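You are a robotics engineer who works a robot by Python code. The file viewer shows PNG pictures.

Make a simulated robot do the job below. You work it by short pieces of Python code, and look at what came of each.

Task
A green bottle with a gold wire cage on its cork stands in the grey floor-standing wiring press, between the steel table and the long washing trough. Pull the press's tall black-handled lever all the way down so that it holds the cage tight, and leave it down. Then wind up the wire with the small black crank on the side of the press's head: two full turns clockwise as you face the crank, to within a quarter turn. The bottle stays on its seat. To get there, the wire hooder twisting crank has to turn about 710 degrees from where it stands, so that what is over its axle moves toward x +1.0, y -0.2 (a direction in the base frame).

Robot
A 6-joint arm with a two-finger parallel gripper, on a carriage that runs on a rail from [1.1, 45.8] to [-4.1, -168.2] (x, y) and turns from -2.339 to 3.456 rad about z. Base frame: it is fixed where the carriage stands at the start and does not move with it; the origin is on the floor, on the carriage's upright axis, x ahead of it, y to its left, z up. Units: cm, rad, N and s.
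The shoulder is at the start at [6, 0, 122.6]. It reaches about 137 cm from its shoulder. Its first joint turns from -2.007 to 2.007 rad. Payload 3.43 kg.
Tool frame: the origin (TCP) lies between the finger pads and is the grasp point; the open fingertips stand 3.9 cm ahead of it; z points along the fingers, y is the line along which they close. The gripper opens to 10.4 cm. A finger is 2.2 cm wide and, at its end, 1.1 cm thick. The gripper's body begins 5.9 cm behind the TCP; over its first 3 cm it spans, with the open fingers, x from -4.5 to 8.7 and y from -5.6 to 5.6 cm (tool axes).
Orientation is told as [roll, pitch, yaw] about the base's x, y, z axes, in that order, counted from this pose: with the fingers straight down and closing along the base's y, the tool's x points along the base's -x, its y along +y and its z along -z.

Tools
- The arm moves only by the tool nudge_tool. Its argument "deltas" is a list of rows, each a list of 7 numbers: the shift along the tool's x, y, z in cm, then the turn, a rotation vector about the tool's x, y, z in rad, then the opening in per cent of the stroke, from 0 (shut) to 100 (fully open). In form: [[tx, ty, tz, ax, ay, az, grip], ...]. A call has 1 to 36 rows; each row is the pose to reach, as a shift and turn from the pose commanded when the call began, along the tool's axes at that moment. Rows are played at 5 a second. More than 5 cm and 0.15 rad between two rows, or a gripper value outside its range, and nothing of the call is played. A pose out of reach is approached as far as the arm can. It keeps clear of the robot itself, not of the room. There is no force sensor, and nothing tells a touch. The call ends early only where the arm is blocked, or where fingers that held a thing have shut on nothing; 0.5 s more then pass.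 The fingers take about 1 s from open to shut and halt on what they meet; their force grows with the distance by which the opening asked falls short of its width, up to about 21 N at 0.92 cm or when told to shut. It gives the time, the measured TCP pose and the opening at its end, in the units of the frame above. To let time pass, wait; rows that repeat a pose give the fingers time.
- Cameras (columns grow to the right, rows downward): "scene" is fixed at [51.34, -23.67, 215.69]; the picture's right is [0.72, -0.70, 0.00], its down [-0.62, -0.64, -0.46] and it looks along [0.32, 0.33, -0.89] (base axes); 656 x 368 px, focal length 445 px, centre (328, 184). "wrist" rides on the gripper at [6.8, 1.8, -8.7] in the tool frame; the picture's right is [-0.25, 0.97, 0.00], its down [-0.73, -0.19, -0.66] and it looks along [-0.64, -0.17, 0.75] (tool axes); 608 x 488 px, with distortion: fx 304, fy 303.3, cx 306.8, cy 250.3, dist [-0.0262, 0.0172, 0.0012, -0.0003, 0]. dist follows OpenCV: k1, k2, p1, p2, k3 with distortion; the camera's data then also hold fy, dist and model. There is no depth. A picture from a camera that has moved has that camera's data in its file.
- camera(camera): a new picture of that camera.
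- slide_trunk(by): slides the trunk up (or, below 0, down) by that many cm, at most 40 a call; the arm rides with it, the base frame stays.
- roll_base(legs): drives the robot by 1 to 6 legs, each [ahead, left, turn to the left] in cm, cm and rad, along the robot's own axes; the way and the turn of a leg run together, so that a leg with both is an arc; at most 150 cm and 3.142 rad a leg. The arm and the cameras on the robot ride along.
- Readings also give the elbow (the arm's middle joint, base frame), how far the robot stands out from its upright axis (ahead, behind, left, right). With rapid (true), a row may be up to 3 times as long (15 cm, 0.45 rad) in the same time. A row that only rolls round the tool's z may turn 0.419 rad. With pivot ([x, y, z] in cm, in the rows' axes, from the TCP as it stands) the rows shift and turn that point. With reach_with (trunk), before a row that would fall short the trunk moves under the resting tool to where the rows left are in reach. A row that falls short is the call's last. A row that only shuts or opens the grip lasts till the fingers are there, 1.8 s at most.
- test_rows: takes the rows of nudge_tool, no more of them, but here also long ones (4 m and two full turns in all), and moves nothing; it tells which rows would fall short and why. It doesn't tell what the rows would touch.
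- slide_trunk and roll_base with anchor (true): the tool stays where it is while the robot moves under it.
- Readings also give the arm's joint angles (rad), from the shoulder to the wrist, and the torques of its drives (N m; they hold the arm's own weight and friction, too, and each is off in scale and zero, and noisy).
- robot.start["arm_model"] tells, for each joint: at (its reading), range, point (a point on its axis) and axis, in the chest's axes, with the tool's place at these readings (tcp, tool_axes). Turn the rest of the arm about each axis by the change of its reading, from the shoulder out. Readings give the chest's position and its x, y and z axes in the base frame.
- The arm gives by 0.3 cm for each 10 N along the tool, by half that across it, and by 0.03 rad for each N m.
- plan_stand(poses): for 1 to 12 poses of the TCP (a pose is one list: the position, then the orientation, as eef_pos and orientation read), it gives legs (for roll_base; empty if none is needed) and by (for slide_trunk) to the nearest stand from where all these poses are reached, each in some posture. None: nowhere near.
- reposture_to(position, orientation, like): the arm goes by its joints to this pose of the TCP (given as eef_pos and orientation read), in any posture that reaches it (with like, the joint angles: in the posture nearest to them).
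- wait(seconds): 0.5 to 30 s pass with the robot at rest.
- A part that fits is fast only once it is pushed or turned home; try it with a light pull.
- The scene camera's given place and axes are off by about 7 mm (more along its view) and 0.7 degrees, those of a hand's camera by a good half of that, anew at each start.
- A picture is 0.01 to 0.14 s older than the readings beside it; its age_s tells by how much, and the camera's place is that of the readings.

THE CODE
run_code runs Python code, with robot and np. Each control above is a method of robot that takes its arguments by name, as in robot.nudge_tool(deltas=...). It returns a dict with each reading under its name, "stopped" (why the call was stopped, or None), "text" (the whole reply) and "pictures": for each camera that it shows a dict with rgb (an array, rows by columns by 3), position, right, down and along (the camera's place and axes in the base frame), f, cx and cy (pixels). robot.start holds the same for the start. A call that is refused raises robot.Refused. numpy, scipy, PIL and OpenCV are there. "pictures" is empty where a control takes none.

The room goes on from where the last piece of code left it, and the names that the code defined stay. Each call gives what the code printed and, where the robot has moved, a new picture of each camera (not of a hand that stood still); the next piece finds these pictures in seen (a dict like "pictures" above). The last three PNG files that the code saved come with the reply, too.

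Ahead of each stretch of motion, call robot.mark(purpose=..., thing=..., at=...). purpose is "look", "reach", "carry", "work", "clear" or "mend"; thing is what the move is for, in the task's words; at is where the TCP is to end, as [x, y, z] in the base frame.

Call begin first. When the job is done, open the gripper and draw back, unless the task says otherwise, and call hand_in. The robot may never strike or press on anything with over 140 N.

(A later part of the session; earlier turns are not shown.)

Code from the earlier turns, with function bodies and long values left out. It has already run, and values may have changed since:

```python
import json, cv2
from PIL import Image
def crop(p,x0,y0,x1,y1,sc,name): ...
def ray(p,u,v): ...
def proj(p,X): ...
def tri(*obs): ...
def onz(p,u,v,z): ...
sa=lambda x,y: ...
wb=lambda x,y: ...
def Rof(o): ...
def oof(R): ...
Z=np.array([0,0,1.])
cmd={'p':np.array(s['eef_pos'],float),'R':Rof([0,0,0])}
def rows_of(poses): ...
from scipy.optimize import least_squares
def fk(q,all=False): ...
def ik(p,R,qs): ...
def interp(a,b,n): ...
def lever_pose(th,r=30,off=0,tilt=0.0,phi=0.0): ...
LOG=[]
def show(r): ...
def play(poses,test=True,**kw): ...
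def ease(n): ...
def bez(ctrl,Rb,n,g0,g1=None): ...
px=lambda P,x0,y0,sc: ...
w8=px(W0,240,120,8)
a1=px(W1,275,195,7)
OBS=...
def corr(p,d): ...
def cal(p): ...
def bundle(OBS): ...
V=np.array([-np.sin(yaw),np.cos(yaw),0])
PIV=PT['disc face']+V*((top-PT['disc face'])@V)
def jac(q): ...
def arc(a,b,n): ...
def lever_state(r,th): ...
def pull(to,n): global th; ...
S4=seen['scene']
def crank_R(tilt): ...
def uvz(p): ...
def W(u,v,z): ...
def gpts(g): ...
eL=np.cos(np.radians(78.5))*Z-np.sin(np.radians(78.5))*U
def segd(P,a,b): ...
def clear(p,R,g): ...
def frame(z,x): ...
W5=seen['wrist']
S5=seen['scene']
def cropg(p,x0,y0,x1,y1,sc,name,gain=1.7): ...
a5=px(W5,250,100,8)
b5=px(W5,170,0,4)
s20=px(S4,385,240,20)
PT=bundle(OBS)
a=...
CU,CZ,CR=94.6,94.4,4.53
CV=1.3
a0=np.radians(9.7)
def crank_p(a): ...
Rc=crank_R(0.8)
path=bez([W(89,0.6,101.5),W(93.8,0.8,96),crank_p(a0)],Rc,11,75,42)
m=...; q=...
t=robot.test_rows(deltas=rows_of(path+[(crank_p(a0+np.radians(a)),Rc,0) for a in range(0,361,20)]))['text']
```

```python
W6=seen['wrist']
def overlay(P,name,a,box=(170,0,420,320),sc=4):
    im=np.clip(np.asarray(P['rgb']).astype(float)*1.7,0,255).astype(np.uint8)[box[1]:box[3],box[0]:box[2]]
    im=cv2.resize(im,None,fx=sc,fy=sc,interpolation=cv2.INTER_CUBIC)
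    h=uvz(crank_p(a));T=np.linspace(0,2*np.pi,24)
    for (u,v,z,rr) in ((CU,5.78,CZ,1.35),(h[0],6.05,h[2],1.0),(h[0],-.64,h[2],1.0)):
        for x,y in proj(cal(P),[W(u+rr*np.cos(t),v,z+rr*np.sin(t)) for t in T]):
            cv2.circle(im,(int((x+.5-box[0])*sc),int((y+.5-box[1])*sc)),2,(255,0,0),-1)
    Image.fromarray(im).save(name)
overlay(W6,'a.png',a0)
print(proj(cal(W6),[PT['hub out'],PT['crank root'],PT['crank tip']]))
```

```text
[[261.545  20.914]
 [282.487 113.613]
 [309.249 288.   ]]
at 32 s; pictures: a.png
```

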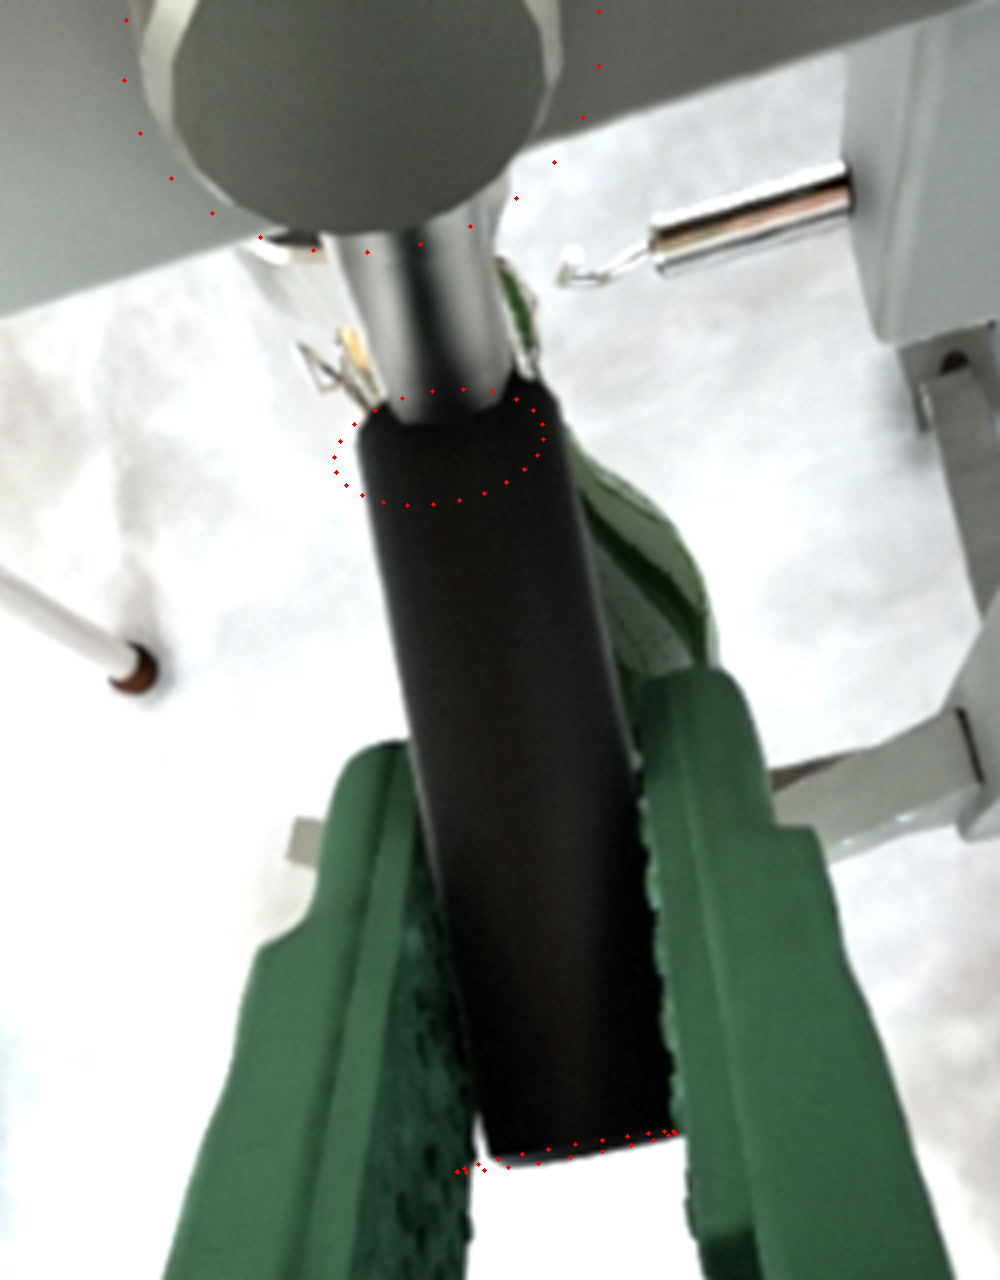

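```python
CU=94.55
aEnd=a0+np.radians(710)
robot.mark(purpose='work',thing="small black crank",at=list(map(float,crank_p(aEnd))))
def crank_rows(a,b,step=16):
    n=int(np.ceil(np.degrees(b-a)/step))+1
    w=np.ones(n);w[0]=w[-1]=.5;t=np.cumsum(w)/w.sum()
    return [(crank_p(a+(b-a)*x),Rc,0) for x in t]
ac=np.radians(190)
r=play(crank_rows(a0,ac),test=False)
W7=robot.camera(camera='wrist')['pictures']['wrist'];overlay(W7,'a.png',ac,box=(170,60,450,350))
```

```text
time_s: 34.7
eef_pos: [91.14, -14.34, 99.27]
orientation: [-0.026, 0.774, -1.752]
width: 1.91
joint angles: [0.339, 1.049, 0.0, 1.6, 0.984, 0.967, 0.623]
joint torques: [-1.87, -52.67, 2.66, -6.76, -0.09, 0.45, 0.23]
elbow: [64.4, -20.43, 153.42]
joints allow a turn about the tool's z of: [2.269, -3.665]
trunk travel left (down, up): [-84.2, 14.8]
robot x, y, heading: [0.02, 0.35, 0.002]
stands out: [96.4, 30.3, 69.1, 191.5]
chest position: [-0.14, 0.04, 122.67]
chest axes: [[1.0, -0.0001, 0.0001], [0.0001, 1.0, -0.0001], [-0.0001, 0.0001, 1.0]]
stopped in row 12: the arm was blocked; the commanded pose is now the measured one
{'stopped': 'stopped in row 12: the arm was blocked; the commanded pose is now the measured one', 'time_s': 34.7, 'eef_pos': [91.14, -14.34, 99.27], 'orientation': [-0.026, 0.774, -1.752], 'width': 1.91, 'joint angles': [0.339, 1.049, 0.0, 1.6, 0.984, 0.967, 0.623], 'joint torques': [-1.87, -52.67, 2.66, -6.76, -0.09, 0.45, 0.23]}
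err [-3.072  0.32   0.409] [0.006 0.018 0.005]
at 35 s; pictures: scene, wrist, a.png
```

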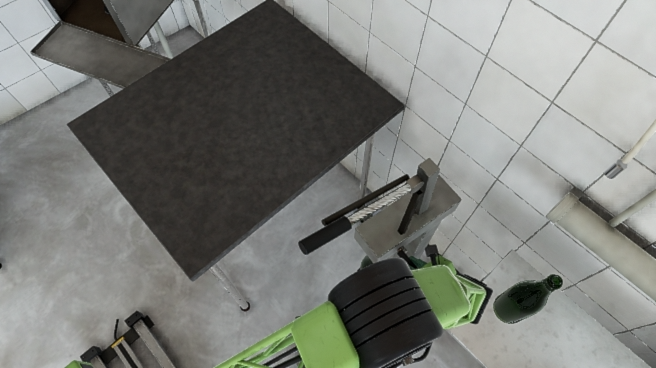

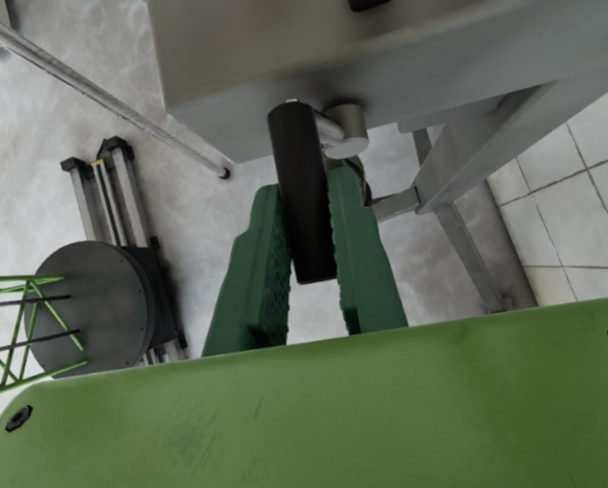

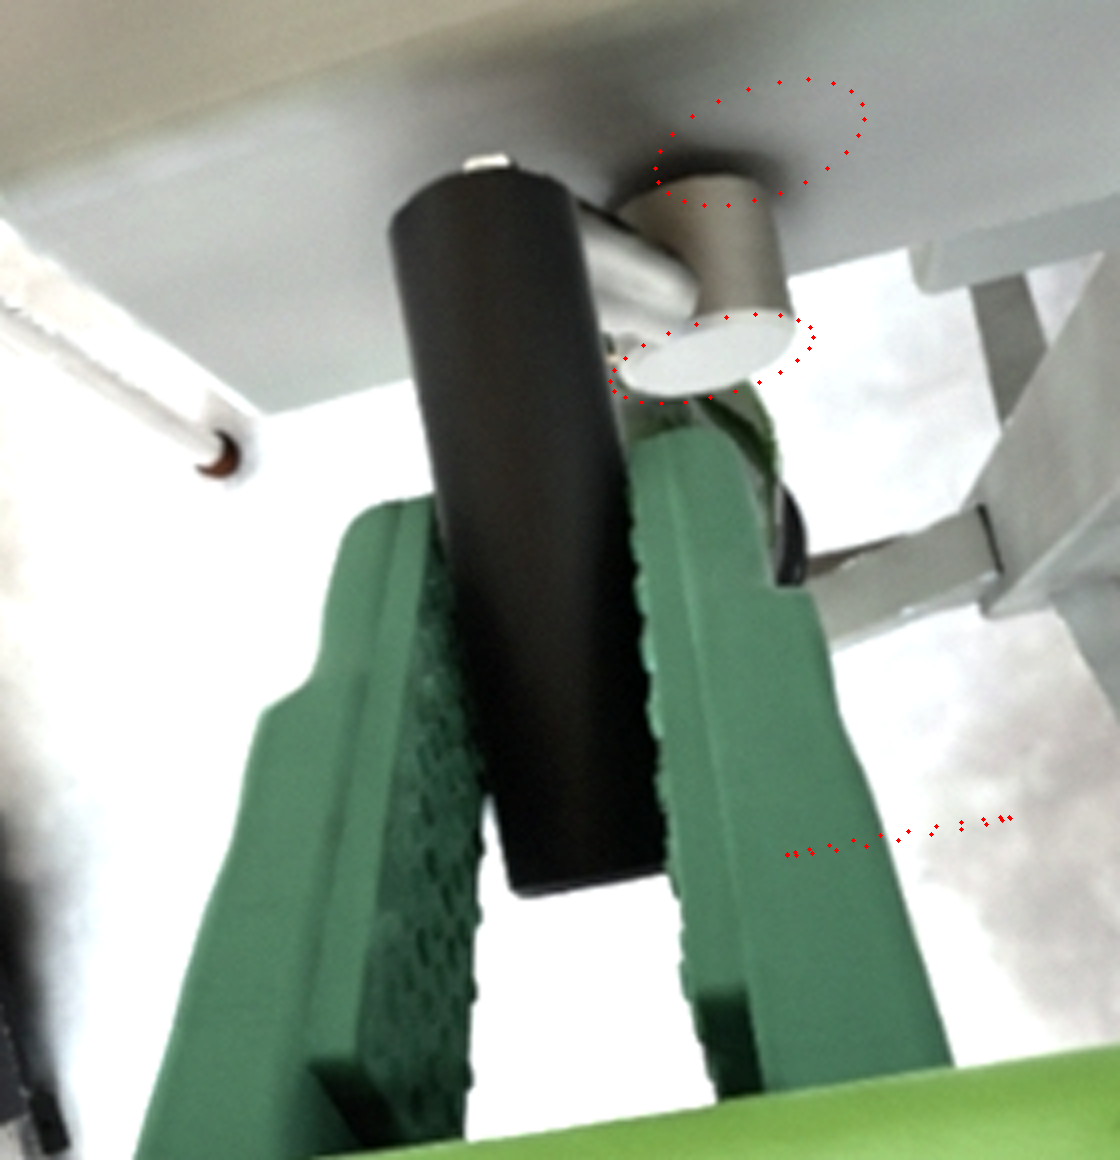

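```python
S7=seen['scene']
o6=px(W6,170,0,4);o7=px(W7,170,60,4)
E={'5':[a5(160,440),a5(220,720),a5(283,990),a5(328,440),a5(383,700),a5(438,965)],
   '6':[o6(360,450),o6(385,600),o6(405,720),o6(490,1150),o6(562,425),o6(597,600),o6(678,1130)],
   '7':[o7(392,240),o7(412,360),o7(434,485),o7(508,885),o7(580,215),o7(603,340),o7(622,440),o7(668,868)]}
def cyl_res(obs,u,z,rad):
    out=[]
    for p,x,y in obs:
        o,d=ray(cal(p),x,y);n=np.cross(d,V);n/=np.linalg.norm(n);out.append(abs((W(u,0,z)-o)@n)-rad)
    return np.array(out)
o=least_squares(lambda x:np.r_[cyl_res(E['5'],*x),cyl_res(E['6'],*x)],[93.85,89.9,1]);print('5+6',o.x,o.fun)
for rad in(.9,.95,1.0):
    for k,x0 in(('6',[93.85,89.9]),('7',[92.2,98])):
        o=least_squares(lambda x:cyl_res(E[k],*x,rad),x0);print(rad,k,o.x,np.hypot(o.x[0]-CU,o.x[1]-CZ),o.fun.std())
# end faces
for nm,ob in(('root6',o6(458,420)),('root7',o7(485,215)),('tip6',o6(584,1147)),('tip7',o7(590,884))):
    o_,d_=ray(cal(ob[0]),*ob[1:]);print(nm,uvz(o_),[uvz(o_+d_*(z-o_[2])/d_[2]) for z in ((89.4,89.9) if '6' in nm else (97.8,98.3,98.8))])
X,e=tri(*[(cal(p),x,y) for p,x,y in (a5(520,335),o7(707,353),o6(360,85),s20(388,268))]);print('hub',uvz(X),e)
print('tcp',uvz(np.array(r['eef_pos'])),uvz(np.array(LOG[-2]['eef_pos'])))
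a=np.concatenate([np.asarray(P['rgb'])[200:368,290:580] for P in(S5,S7)],0)
Image.fromarray(a.astype(np.uint8)).resize((290*3,336*3),Image.BICUBIC).save('c.png')
```

```text
5+6 [93.989 89.621  0.953] [ 0.015  0.019 -0.037 -0.02   0.001  0.012  0.011  0.022  0.03  -0.06   0.048  0.065 -0.106]
0.9 6 [94.098 90.298] 4.126578464447566 0.053602009657082145
0.9 7 [92.575 98.94 ] 4.9509929865551765 0.09565784625489733
0.95 6 [94.005 89.715] 4.716669149420218 0.05657989907814451
0.95 7 [92.473 98.307] 4.424422876217769 0.10097217105010739
1.0 6 [93.913 89.131] 5.306886287546988 0.059557788499207134
1.0 7 [92.372 97.674] 3.9321156744765147 0.1062864958453174
root6 [ 95.757  -0.058 100.8  ] [array([93.977,  6.627, 89.4  ]), array([94.055,  6.333, 89.9  ])]
root7 [ 94.408  -0.227 110.339] [array([92.448,  6.714, 97.8  ]), array([92.526,  6.437, 98.3  ]), array([92.604,  6.161, 98.8  ])]
tip6 [ 95.757  -0.058 100.8  ] [array([93.919, -0.653, 89.4  ]), array([94.   , -0.627, 89.9  ])]
tip7 [ 94.408  -0.227 110.339] [array([92.289, -0.629, 97.8  ]), array([92.374, -0.613, 98.3  ]), array([92.458, -0.597, 98.8  ])]
hub [94.56   5.789 94.488] [0.04, 0.1, 0.05, 0.07]
tcp [92.255  1.101 99.27 ] [93.778  1.329 89.83 ]
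at 35 s; pictures: c.png
```

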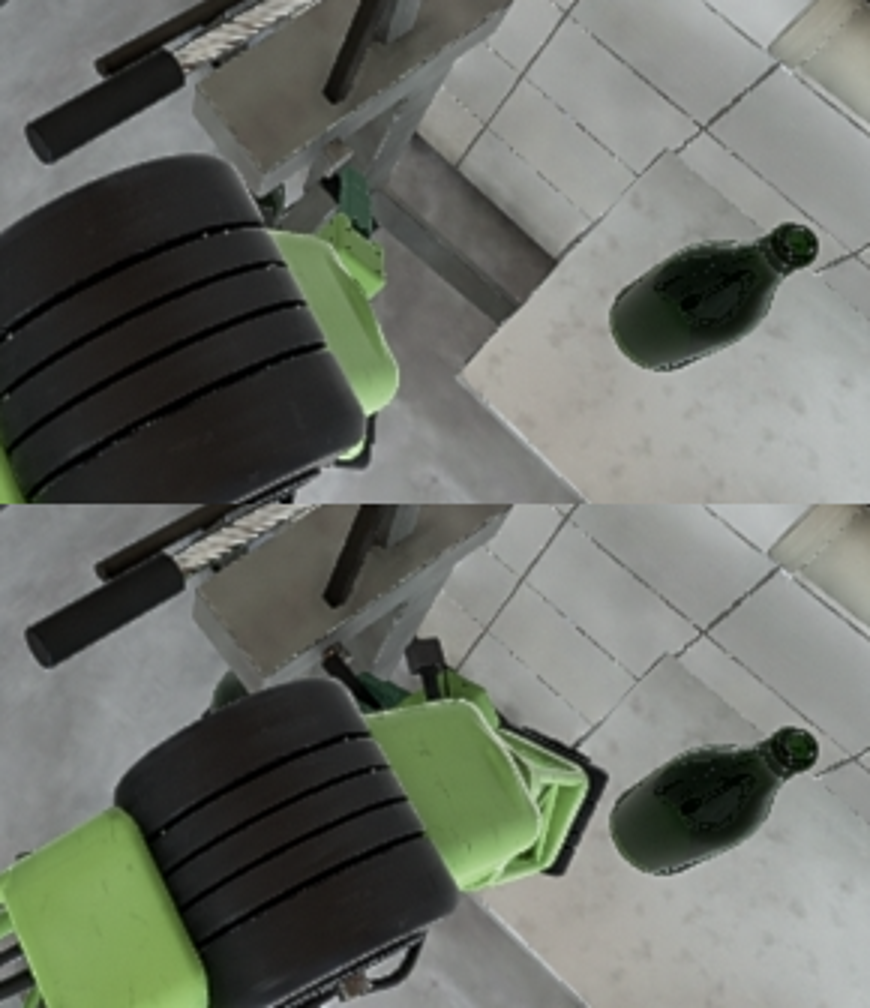

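```python
import itertools
def sim(dfun,ask,P,a_s,a_e,trace=False):
    mu,tau,eu,ez,eR=P.T;rh=.95;Rr=4.58+eR;n=len(mu)
    a=np.full(n,a_s);hu=lambda a:eu-Rr*np.sin(a);hz=lambda a:ez-Rr*np.cos(a)
    gu=hu(a);gz=np.full(n,-4.58*np.cos(a_s)+dfun(a_s));w=np.full(n,rh);fL=np.zeros(n);fR=np.zeros(n)
    mx=np.zeros(n);dmin=np.full(n,9.);dmax=-dmin;tr=[]
    N=int(np.degrees(a_e-a_s)*40)
    for i in range(N):
        c=a_s+(a_e-a_s)*i/N;cu=-4.58*np.sin(c);cz=-4.58*np.cos(c)+dfun(c)
        x=hu(a)-gu;NL=np.maximum(0,rh-w-x)*200;NR=np.maximum(0,rh-w+x)*200
        fL=np.clip(fL,-mu*NL,mu*NL);fR=np.clip(fR,-mu*NR,mu*NR)
        sn,cs=np.sin(a)*Rr,np.cos(a)*Rr
        T=-(NL-NR)*cs+fL*(sn+rh)+fR*(sn-rh)
        da=np.sign(T)*np.maximum(0,abs(T)-tau)/30000
        Fu=(cu-gu)/.015;Fz=(cz-gz)/.0227
        dgz=(Fz-fL-fR)/1500;gu=gu+(Fu-NL+NR)/1500;gz=gz+dgz
        w=w+(NL+NR-2*np.clip((2*w-ask)*22.8,-21,21))/1500
        fL+=400*(dgz-(sn+rh)*da);fR+=400*(dgz-(sn-rh)*da);a=a+da
        if i%20==0:
            F=np.hypot(Fu,Fz);mx=np.maximum(mx,F);d=gz-hz(a);dmin=np.minimum(d,dmin);dmax=np.maximum(d,dmax)
            if trace and i%600==0: print(int(np.degrees(c)),np.degrees(a).round(),F.round(),d.round(2))
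    return mx,np.degrees(a-a_e),dmin,dmax
P=np.array([[m,10,-.25,0,.05] for m in(.8,1.2,1.6,2)])
sim(lambda c:0,0,P,a0,np.radians(200),True)
P=np.array(list(itertools.product((.9,1.3,1.8),(5,40),(-.15,.15),(-.25,.25),(-.2,.2))))
def prof(pts):
    xs,ys=zip(*pts)
    return lambda c:np.interp(np.degrees(c)%360,xs,ys,period=360)
D={'circle':prof([(0,0),(180,0)]),
 'full':prof([(0,-1.1),(180,1.88)]),
 'p100':prof([(0,-.3),(100,-.3),(180,1.03),(280,1.03)]),
 'p60':prof([(0,-.6),(60,-.6),(180,1.39),(240,1.39)]),
 'p60r':prof([(0,-.3),(45,-.9),(180,1.34),(225,1.94)]),
 'p45b':prof([(0,-.9),(45,-.9),(180,1.34),(225,1.34)])}
for k,f in D.items():
    for ask in(0,1.3,1.55):
        mx,e,d0,d1=sim(f,ask,P,np.radians(153),np.radians(560))
        print(k,ask,'F mean/max',mx.mean().round(),mx.max().round(),'err',abs(e).max().round(),'d',d0.min().round(1),d1.max().round(1))
```

```text
9 [10. 10. 10. 10.] [17. 17. 17. 17.] [0.05 0.05 0.05 0.05]
24 [18. 18. 17. 17.] [16. 19. 20. 21.] [ 0.03 -0.01  0.01  0.02]
39 [32. 32. 32. 32.] [15. 19. 24. 29.] [ 0.18  0.08 -0.04 -0.16]
54 [46. 45. 45. 45.] [14. 18. 22. 26.] [0.37 0.28 0.18 0.07]
69 [58. 58. 58. 59.] [13. 17. 20. 24.] [0.59 0.5  0.41 0.3 ]
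84 [71. 71. 71. 72.] [14. 17. 19. 22.] [0.81 0.73 0.64 0.54]
99 [83. 84. 85. 85.] [23. 24. 25. 26.] [1.03 0.96 0.88 0.78]
114 [ 97.  98.  99. 100.] [39. 39. 38. 38.] [1.26 1.19 1.12 1.03]
129 [110. 111. 113. 114.] [45. 45. 45. 46.] [1.46 1.4  1.33 1.25]
144 [122. 123. 125. 126.] [48. 48. 49. 49.] [1.63 1.57 1.51 1.43]
159 [132. 133. 135. 137.] [53. 53. 54. 55.] [1.77 1.72 1.66 1.58]
174 [139. 140. 142. 145.] [58. 59. 61. 62.] [1.86 1.81 1.76 1.69]
189 [177. 142. 145. 148.] [38. 64. 66. 70.] [0.41 1.83 1.78 1.72]
circle 0 F mean/max 69.0 92.0 err 367.0 d -2.2 7.7
circle 1.3 F mean/max 66.0 88.0 err 366.0 d -2.2 7.8
circle 1.55 F mean/max 64.0 86.0 err 366.0 d -2.2 7.8
full 0 F mean/max 49.0 88.0 err 7.0 d -2.2 2.9
full 1.3 F mean/max 45.0 88.0 err 6.0 d -2.2 2.9
full 1.55 F mean/max 45.0 88.0 err 6.0 d -2.2 3.0
p100 0 F mean/max 63.0 88.0 err 7.0 d -2.5 3.2
p100 1.3 F mean/max 59.0 85.0 err 6.0 d -2.4 3.1
p100 1.55 F mean/max 57.0 79.0 err 6.0 d -2.4 3.1
p60 0 F mean/max 55.0 88.0 err 7.0 d -2.7 3.4
p60 1.3 F mean/max 52.0 88.0 err 6.0 d -2.6 3.4
p60 1.55 F mean/max 51.0 88.0 err 6.0 d -2.6 3.4
p60r 0 F mean/max 51.0 88.0 err 7.0 d -2.4 3.7
p60r 1.3 F mean/max 48.0 88.0 err 6.0 d -2.4 3.7
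p60r 1.55 F mean/max 48.0 88.0 err 6.0 d -2.4 3.7
p45b 0 F mean/max 52.0 88.0 err 7.0 d -2.7 3.1
p45b 1.3 F mean/max 49.0 88.0 err 6.0 d -2.7 3.1
p45b 1.55 F mean/max 48.0 88.0 err 6.0 d -2.7 3.1
at 35 s; pictures: none, as the robot has not moved
```

```python
import time
KN=np.arange(0,360,30)
def offs(X,c):
    X=np.atleast_2d(X);x=(np.degrees(c)%360)/30;i=int(x)%12;j=(i+1)%12;f=x-int(x)
    g=lambda o,k:(X[:,o+k%6]*(1 if k<6 else -1))
    return g(0,i)*(1-f)+g(0,j)*f,g(6,i)*(1-f)+g(6,j)*f
def sim2(X,P,a_s=np.radians(0),a_e=np.radians(380),sub=20,trace=False):
    f4=np.float32
    mu,tau,eu,ez,eR=[p[None,:].astype(f4) for p in P.T];rh=.95;Rr=4.58+eR;sh=(len(X),P.shape[0]);ask=X[:,12:13].astype(f4)
    a=np.full(sh,a_s,f4);gu=eu-Rr*np.sin(a);gz=(np.zeros(sh)-4.58*np.cos(a_s)+offs(X,a_s)[1][:,None]).astype(f4)
    w=np.full(sh,rh,f4);fL=np.zeros(sh,f4);fR=fL.copy();mx=fL.copy();dmin=fL+9;dmax=fL-9
    N=int(np.degrees(a_e-a_s)*sub)
    for i in range(N):
        c=a_s+(a_e-a_s)*i/N;ou,oz=offs(X,c);cu=(-4.58*np.sin(c)+ou[:,None]).astype(f4);cz=(-4.58*np.cos(c)+oz[:,None]).astype(f4)
        sn,cs=np.sin(a)*Rr,np.cos(a)*Rr
        x=eu-sn-gu;NL=np.maximum(0,rh-w-x)*200;NR=np.maximum(0,rh-w+x)*200
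        m=mu*NL;fL=np.minimum(np.maximum(fL,-m),m);m=mu*NR;fR=np.minimum(np.maximum(fR,-m),m)
        T=-(NL-NR)*cs+fL*(sn+rh)+fR*(sn-rh)
        da=np.sign(T)*np.maximum(0,abs(T)-tau)/25000
        Fu=(cu-gu)/.015;Fz=(cz-gz)/.0227
        dgz=(Fz-fL-fR)/1200;gu=gu+(Fu-NL+NR)/1200;gz=gz+dgz
        w=w+(NL+NR-2*np.clip((2*w-ask)*22.8,-21,21))/1200
        fL+=400*(dgz-(sn+rh)*da);fR+=400*(dgz-(sn-rh)*da);a=a+da
        if i%20==0:
            F=np.hypot(Fu,Fz);mx=np.maximum(mx,F);d=gz-ez+cs;dmin=np.minimum(d,dmin);dmax=np.maximum(d,dmax)
    return mx,np.degrees(a-a_e),dmin,dmax
P=np.array(list(itertools.product((1.0,1.7),(5,35),(-.15,.15),(-.25,.25),(-.17,.17))))
full=np.radians(KN[:6]-90)*.95
XS=[];nm=[]
for amp in(0,.2,.35,.5):
    for ask in(0,1.3,1.55,1.75,2.1):
        XS.append(np.r_[amp*np.sin(np.radians(KN[:6])),full,ask]);nm.append((amp,ask))
t0=time.time();mx,e,d0,d1=sim2(np.array(XS),P)
for i,k in enumerate(nm):print(k,mx[i].mean().round(),mx[i].max().round(),abs(e[i]).max().round(),d0[i].min().round(1),d1[i].max().round(1))
def cost(X):
    mx,e,d0,d1=sim2(X,P);return mx.mean(1)+mx.max(1)+np.maximum(0,abs(e).max(1)-20)+40*np.maximum(0,np.maximum(-d0,d1).max(1)-2.1)
rng=np.random.default_rng(0);m=np.array(XS)[np.argmin(mx.mean(1)+mx.max(1)+abs(e).max(1))].copy();m[12]=max(m[12],1.3);sg=np.r_[np.full(6,.15),np.full(6,.25),.2]
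while time.time()-t0<35:
    X=m+sg*rng.standard_normal((120,13));X[:,0]=0;X[0]=m;c=cost(X);b=X[np.argsort(c)[:18]];m=b.mean(0);sg=.6*sg+.5*b.std(0)
XB=m;mx,e,d0,d1=sim2(m[None],P);print(m,mx.round(),abs(e).max(),d0.min(),d1.max())
```

```text
(0, 0) 50.0 86.0 8.0 -2.3 2.3
(0, 1.3) 45.0 86.0 7.0 -2.4 2.4
(0, 1.55) 43.0 85.0 6.0 -2.4 2.4
(0, 1.75) 61.0 96.0 367.0 -9.8 5.0
(0, 2.1) 63.0 80.0 370.0 -4.2 6.0
(0.2, 0) 36.0 44.0 9.0 -2.1 1.8
(0.2, 1.3) 31.0 39.0 7.0 -2.1 1.8
(0.2, 1.55) 34.0 61.0 7.0 -2.8 2.8
(0.2, 1.75) 54.0 80.0 368.0 -3.6 5.5
(0.2, 2.1) 62.0 81.0 371.0 -2.1 6.4
(0.35, 0) 38.0 43.0 9.0 -2.1 1.8
(0.35, 1.3) 32.0 38.0 8.0 -2.1 1.9
(0.35, 1.55) 36.0 70.0 239.0 -9.0 3.4
(0.35, 1.75) 51.0 91.0 369.0 -3.0 5.8
(0.35, 2.1) 60.0 82.0 371.0 -2.0 6.7
(0.5, 0) 42.0 49.0 10.0 -2.1 1.8
(0.5, 1.3) 36.0 43.0 9.0 -2.1 1.9
(0.5, 1.55) 39.0 61.0 368.0 -4.2 4.2
(0.5, 1.75) 53.0 74.0 369.0 -3.4 6.2
(0.5, 2.1) 60.0 82.0 372.0 -2.0 7.1
[ 0.     0.326  0.249  0.222  0.118  0.06  -1.321 -1.117 -0.717 -0.239  0.302  0.813  1.376] [[20. 31. 20. 31. 20. 30. 20. 30. 24. 32. 24. 32. 24. 32. 24. 32. 24. 29. 24. 29. 24. 28. 24. 28. 31. 31. 31. 31. 30. 31. 30. 31.]] 9.08922723585555 -1.9774089 1.8060088
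at 35 s; pictures: none, as the robot has not moved
```

```python
CU,CZ,CR,CV=94.3,94.4,4.58,1.15
XF=np.array([0,.3,.31,.3,.18,.07,-1.35,-1.12,-.7,-.21,.32,.84,1.33])
mx,e,d0,d1=sim2(XF[None],P);print(mx.max(),abs(e).max())
G=100*XF[12]/10.4
def oval(c):
    ou,oz=offs(XF,c);return W(CU-CR*np.sin(c)+ou[0],CV,CZ-CR*np.cos(c)+oz[0]+0.2)
def oval_rows(a,b,step=14):
    n=int(np.ceil((b-a)/step))+1
    w=np.ones(n);w[0]=w[-1]=.5;t=np.cumsum(w)/w.sum()
    return [(oval(np.radians(a+(b-a)*x)),Rc,G) for x in t]
robot.mark(purpose='work',thing="small black crank",at=list(map(float,oval(np.radians(724)))))
r=play(oval_rows(152,380))
```

```text
34.198524 8.978796737354784
{'stopped': None, 'time_s': 38.8, 'eef_pos': [91.76, -14.69, 89.15], 'orientation': [-0.017, 0.77, -1.746], 'width': 1.91, 'joint angles': [0.337, 1.18, 0.0, 1.543, 1.03, 0.923, 0.543], 'joint torques': [-7.86, -57.49, 2.72, -6.63, 0.89, 1.8, -0.09]}
err [-0.057 -0.284  0.05 ] [0.001 0.012 0.005]
at 39 s; pictures: scene, wrist
```

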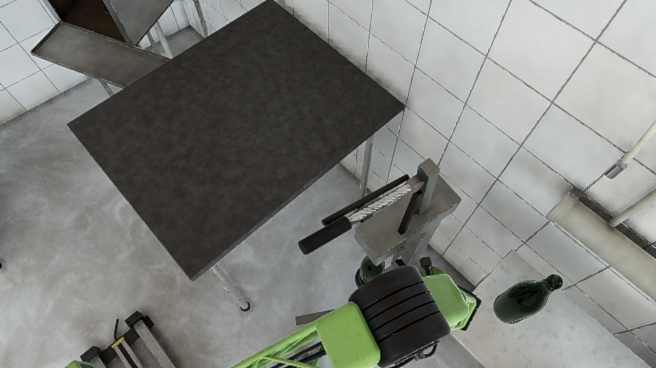

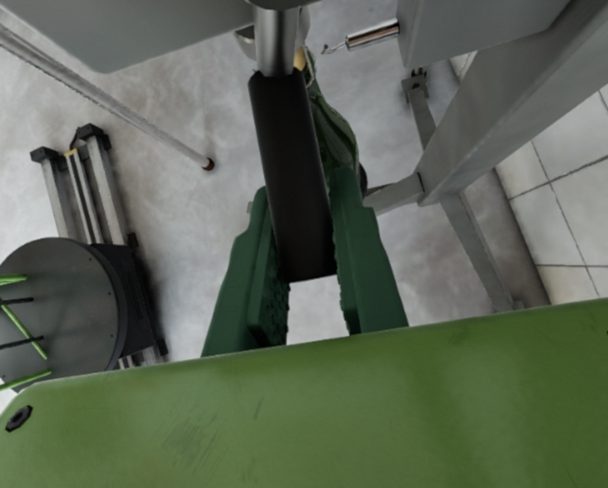

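```python
W8=seen['wrist']
r=play(oval_rows(380,722))
print(uvz(np.array(r['eef_pos'])))
```

```text
{'stopped': None, 'time_s': 44.6, 'eef_pos': [92.94, -14.75, 89.1], 'orientation': [-0.007, 0.77, -1.74], 'width': 2.02, 'joint angles': [0.335, 1.189, 0.0, 1.511, 1.023, 0.93, 0.559], 'joint torques': [-5.1, -48.57, 1.79, -4.74, -0.3, 0.25, -0.08]}
err [-0.087 -0.139  0.412] [0.    0.005 0.004]
[94.098  0.998 89.1  ]
at 45 s; pictures: scene, wrist
```

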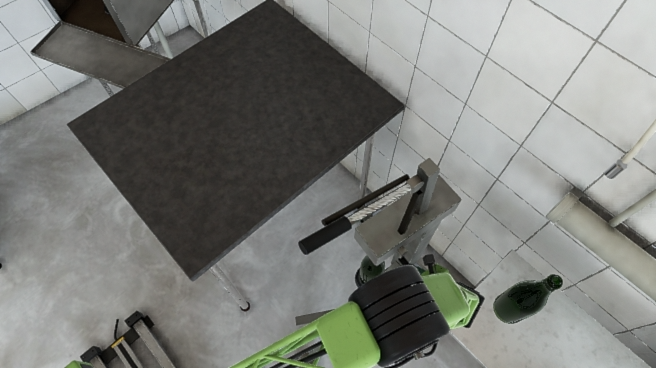

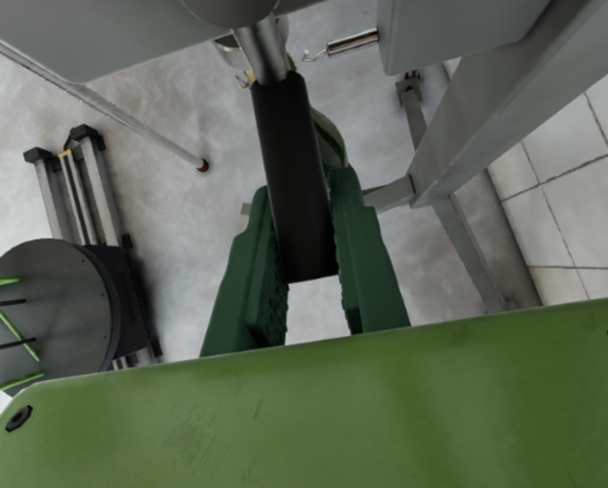

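```python
W9=seen['wrist']
pe=W(93.5,-4.5,105)
robot.mark(purpose='clear',thing="small black crank",at=list(map(float,pe)))
p0=cmd['p']+0.3*Z
path=[(p0,Rc,60),(p0+.1*Z,Rc,60)]+bez([W(94.1,-1,96),pe],crank_R(1.12),8,65,100)
r=play(path)
```

```text
{'stopped': None, 'time_s': 47.7, 'eef_pos': [91.41, -20.02, 105.02], 'orientation': [-0.01, 0.449, -1.743], 'width': 10.33, 'joint angles': [0.335, 0.946, 0.0, 1.583, 0.63, 0.81, 0.92], 'joint torques': [-3.3, -55.25, 2.37, -10.95, 0.7, 0.71, -0.08]}
err [-0.021  0.051  0.02 ] [-0.     0.009  0.   ]
at 48 s; pictures: scene, wrist
```

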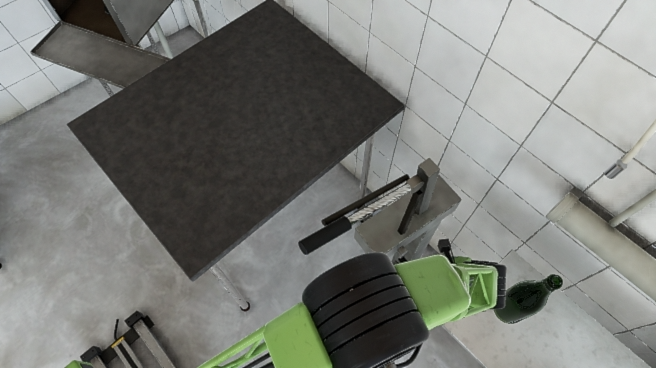

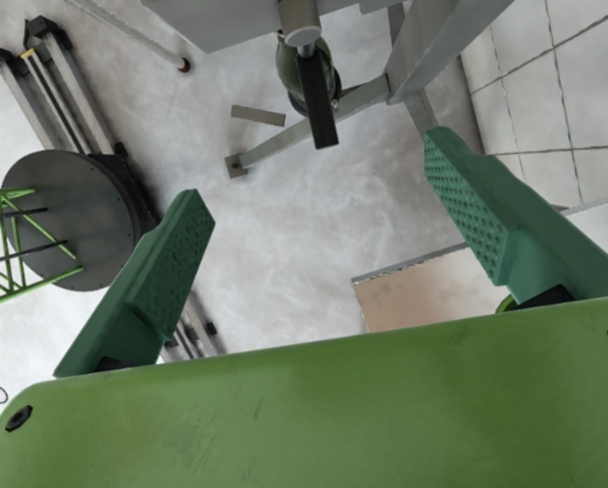

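```python
WA=robot.camera(camera='wrist')['pictures']['wrist'];SA=robot.camera(camera='scene')['pictures']['scene']
a=np.concatenate([np.asarray(P_['rgb'])[150:260,290:450] for P_ in(S4,SA)],0)
Image.fromarray(a.astype(np.uint8)).resize((800,1100),Image.BICUBIC).save('c.png')
cropg(WA,240,0,400,170,6,'a.png',1.5)
print(uvz(onz(cal(WA),327,146,89.8)))
```

```text
[94.382 -0.7   89.8  ]
at 48 s; pictures: c.png, a.png
```

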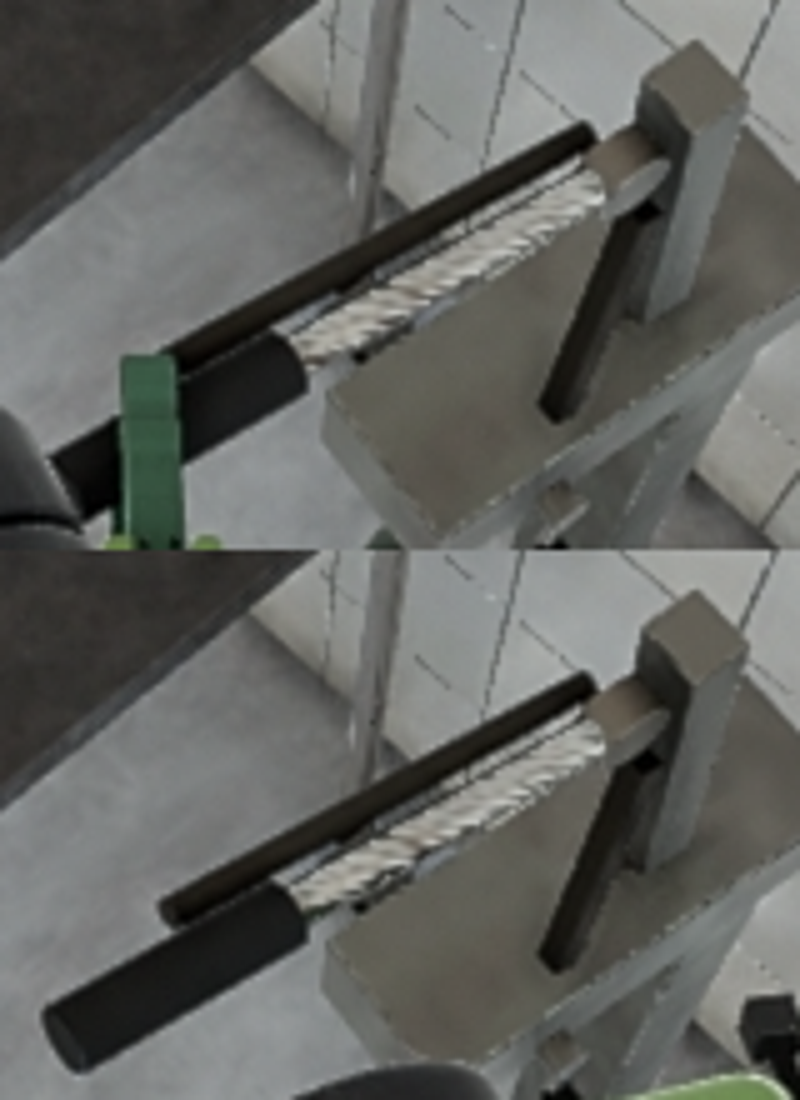

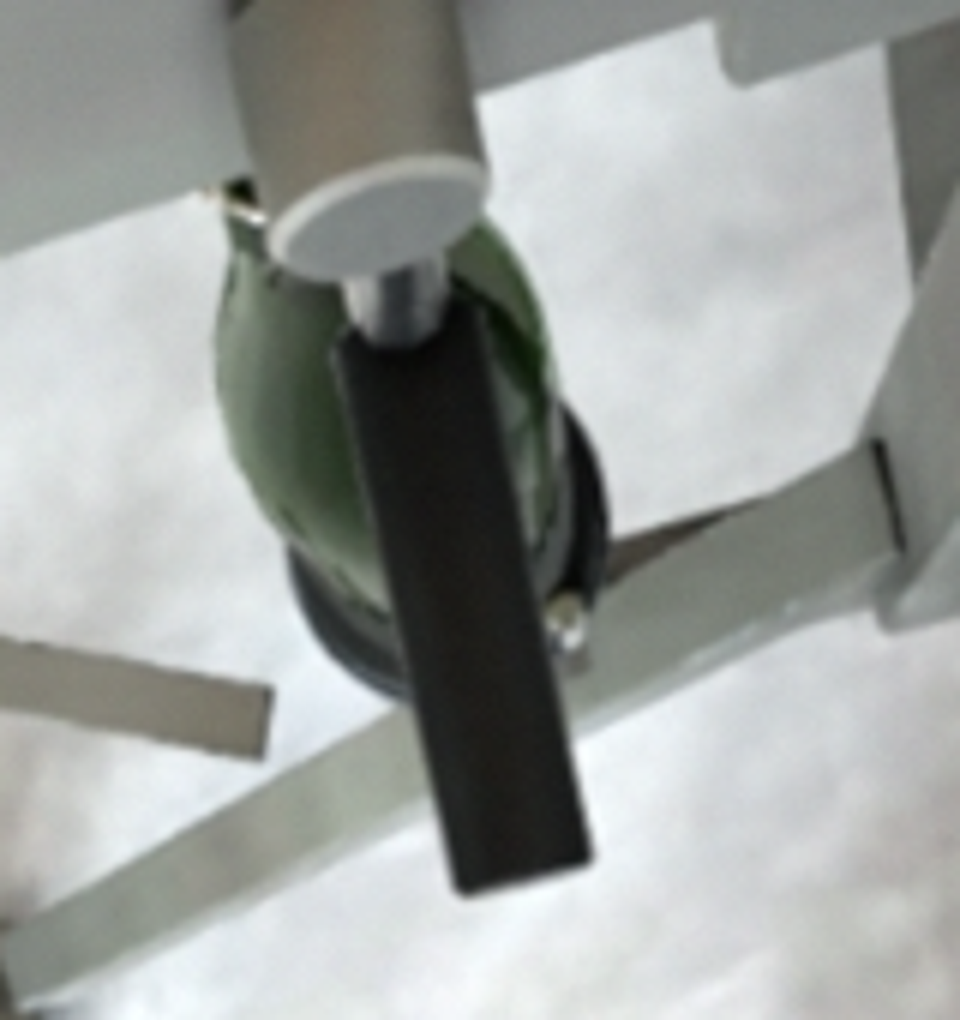

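Request:
hand_in()

```text
Handed in.
```

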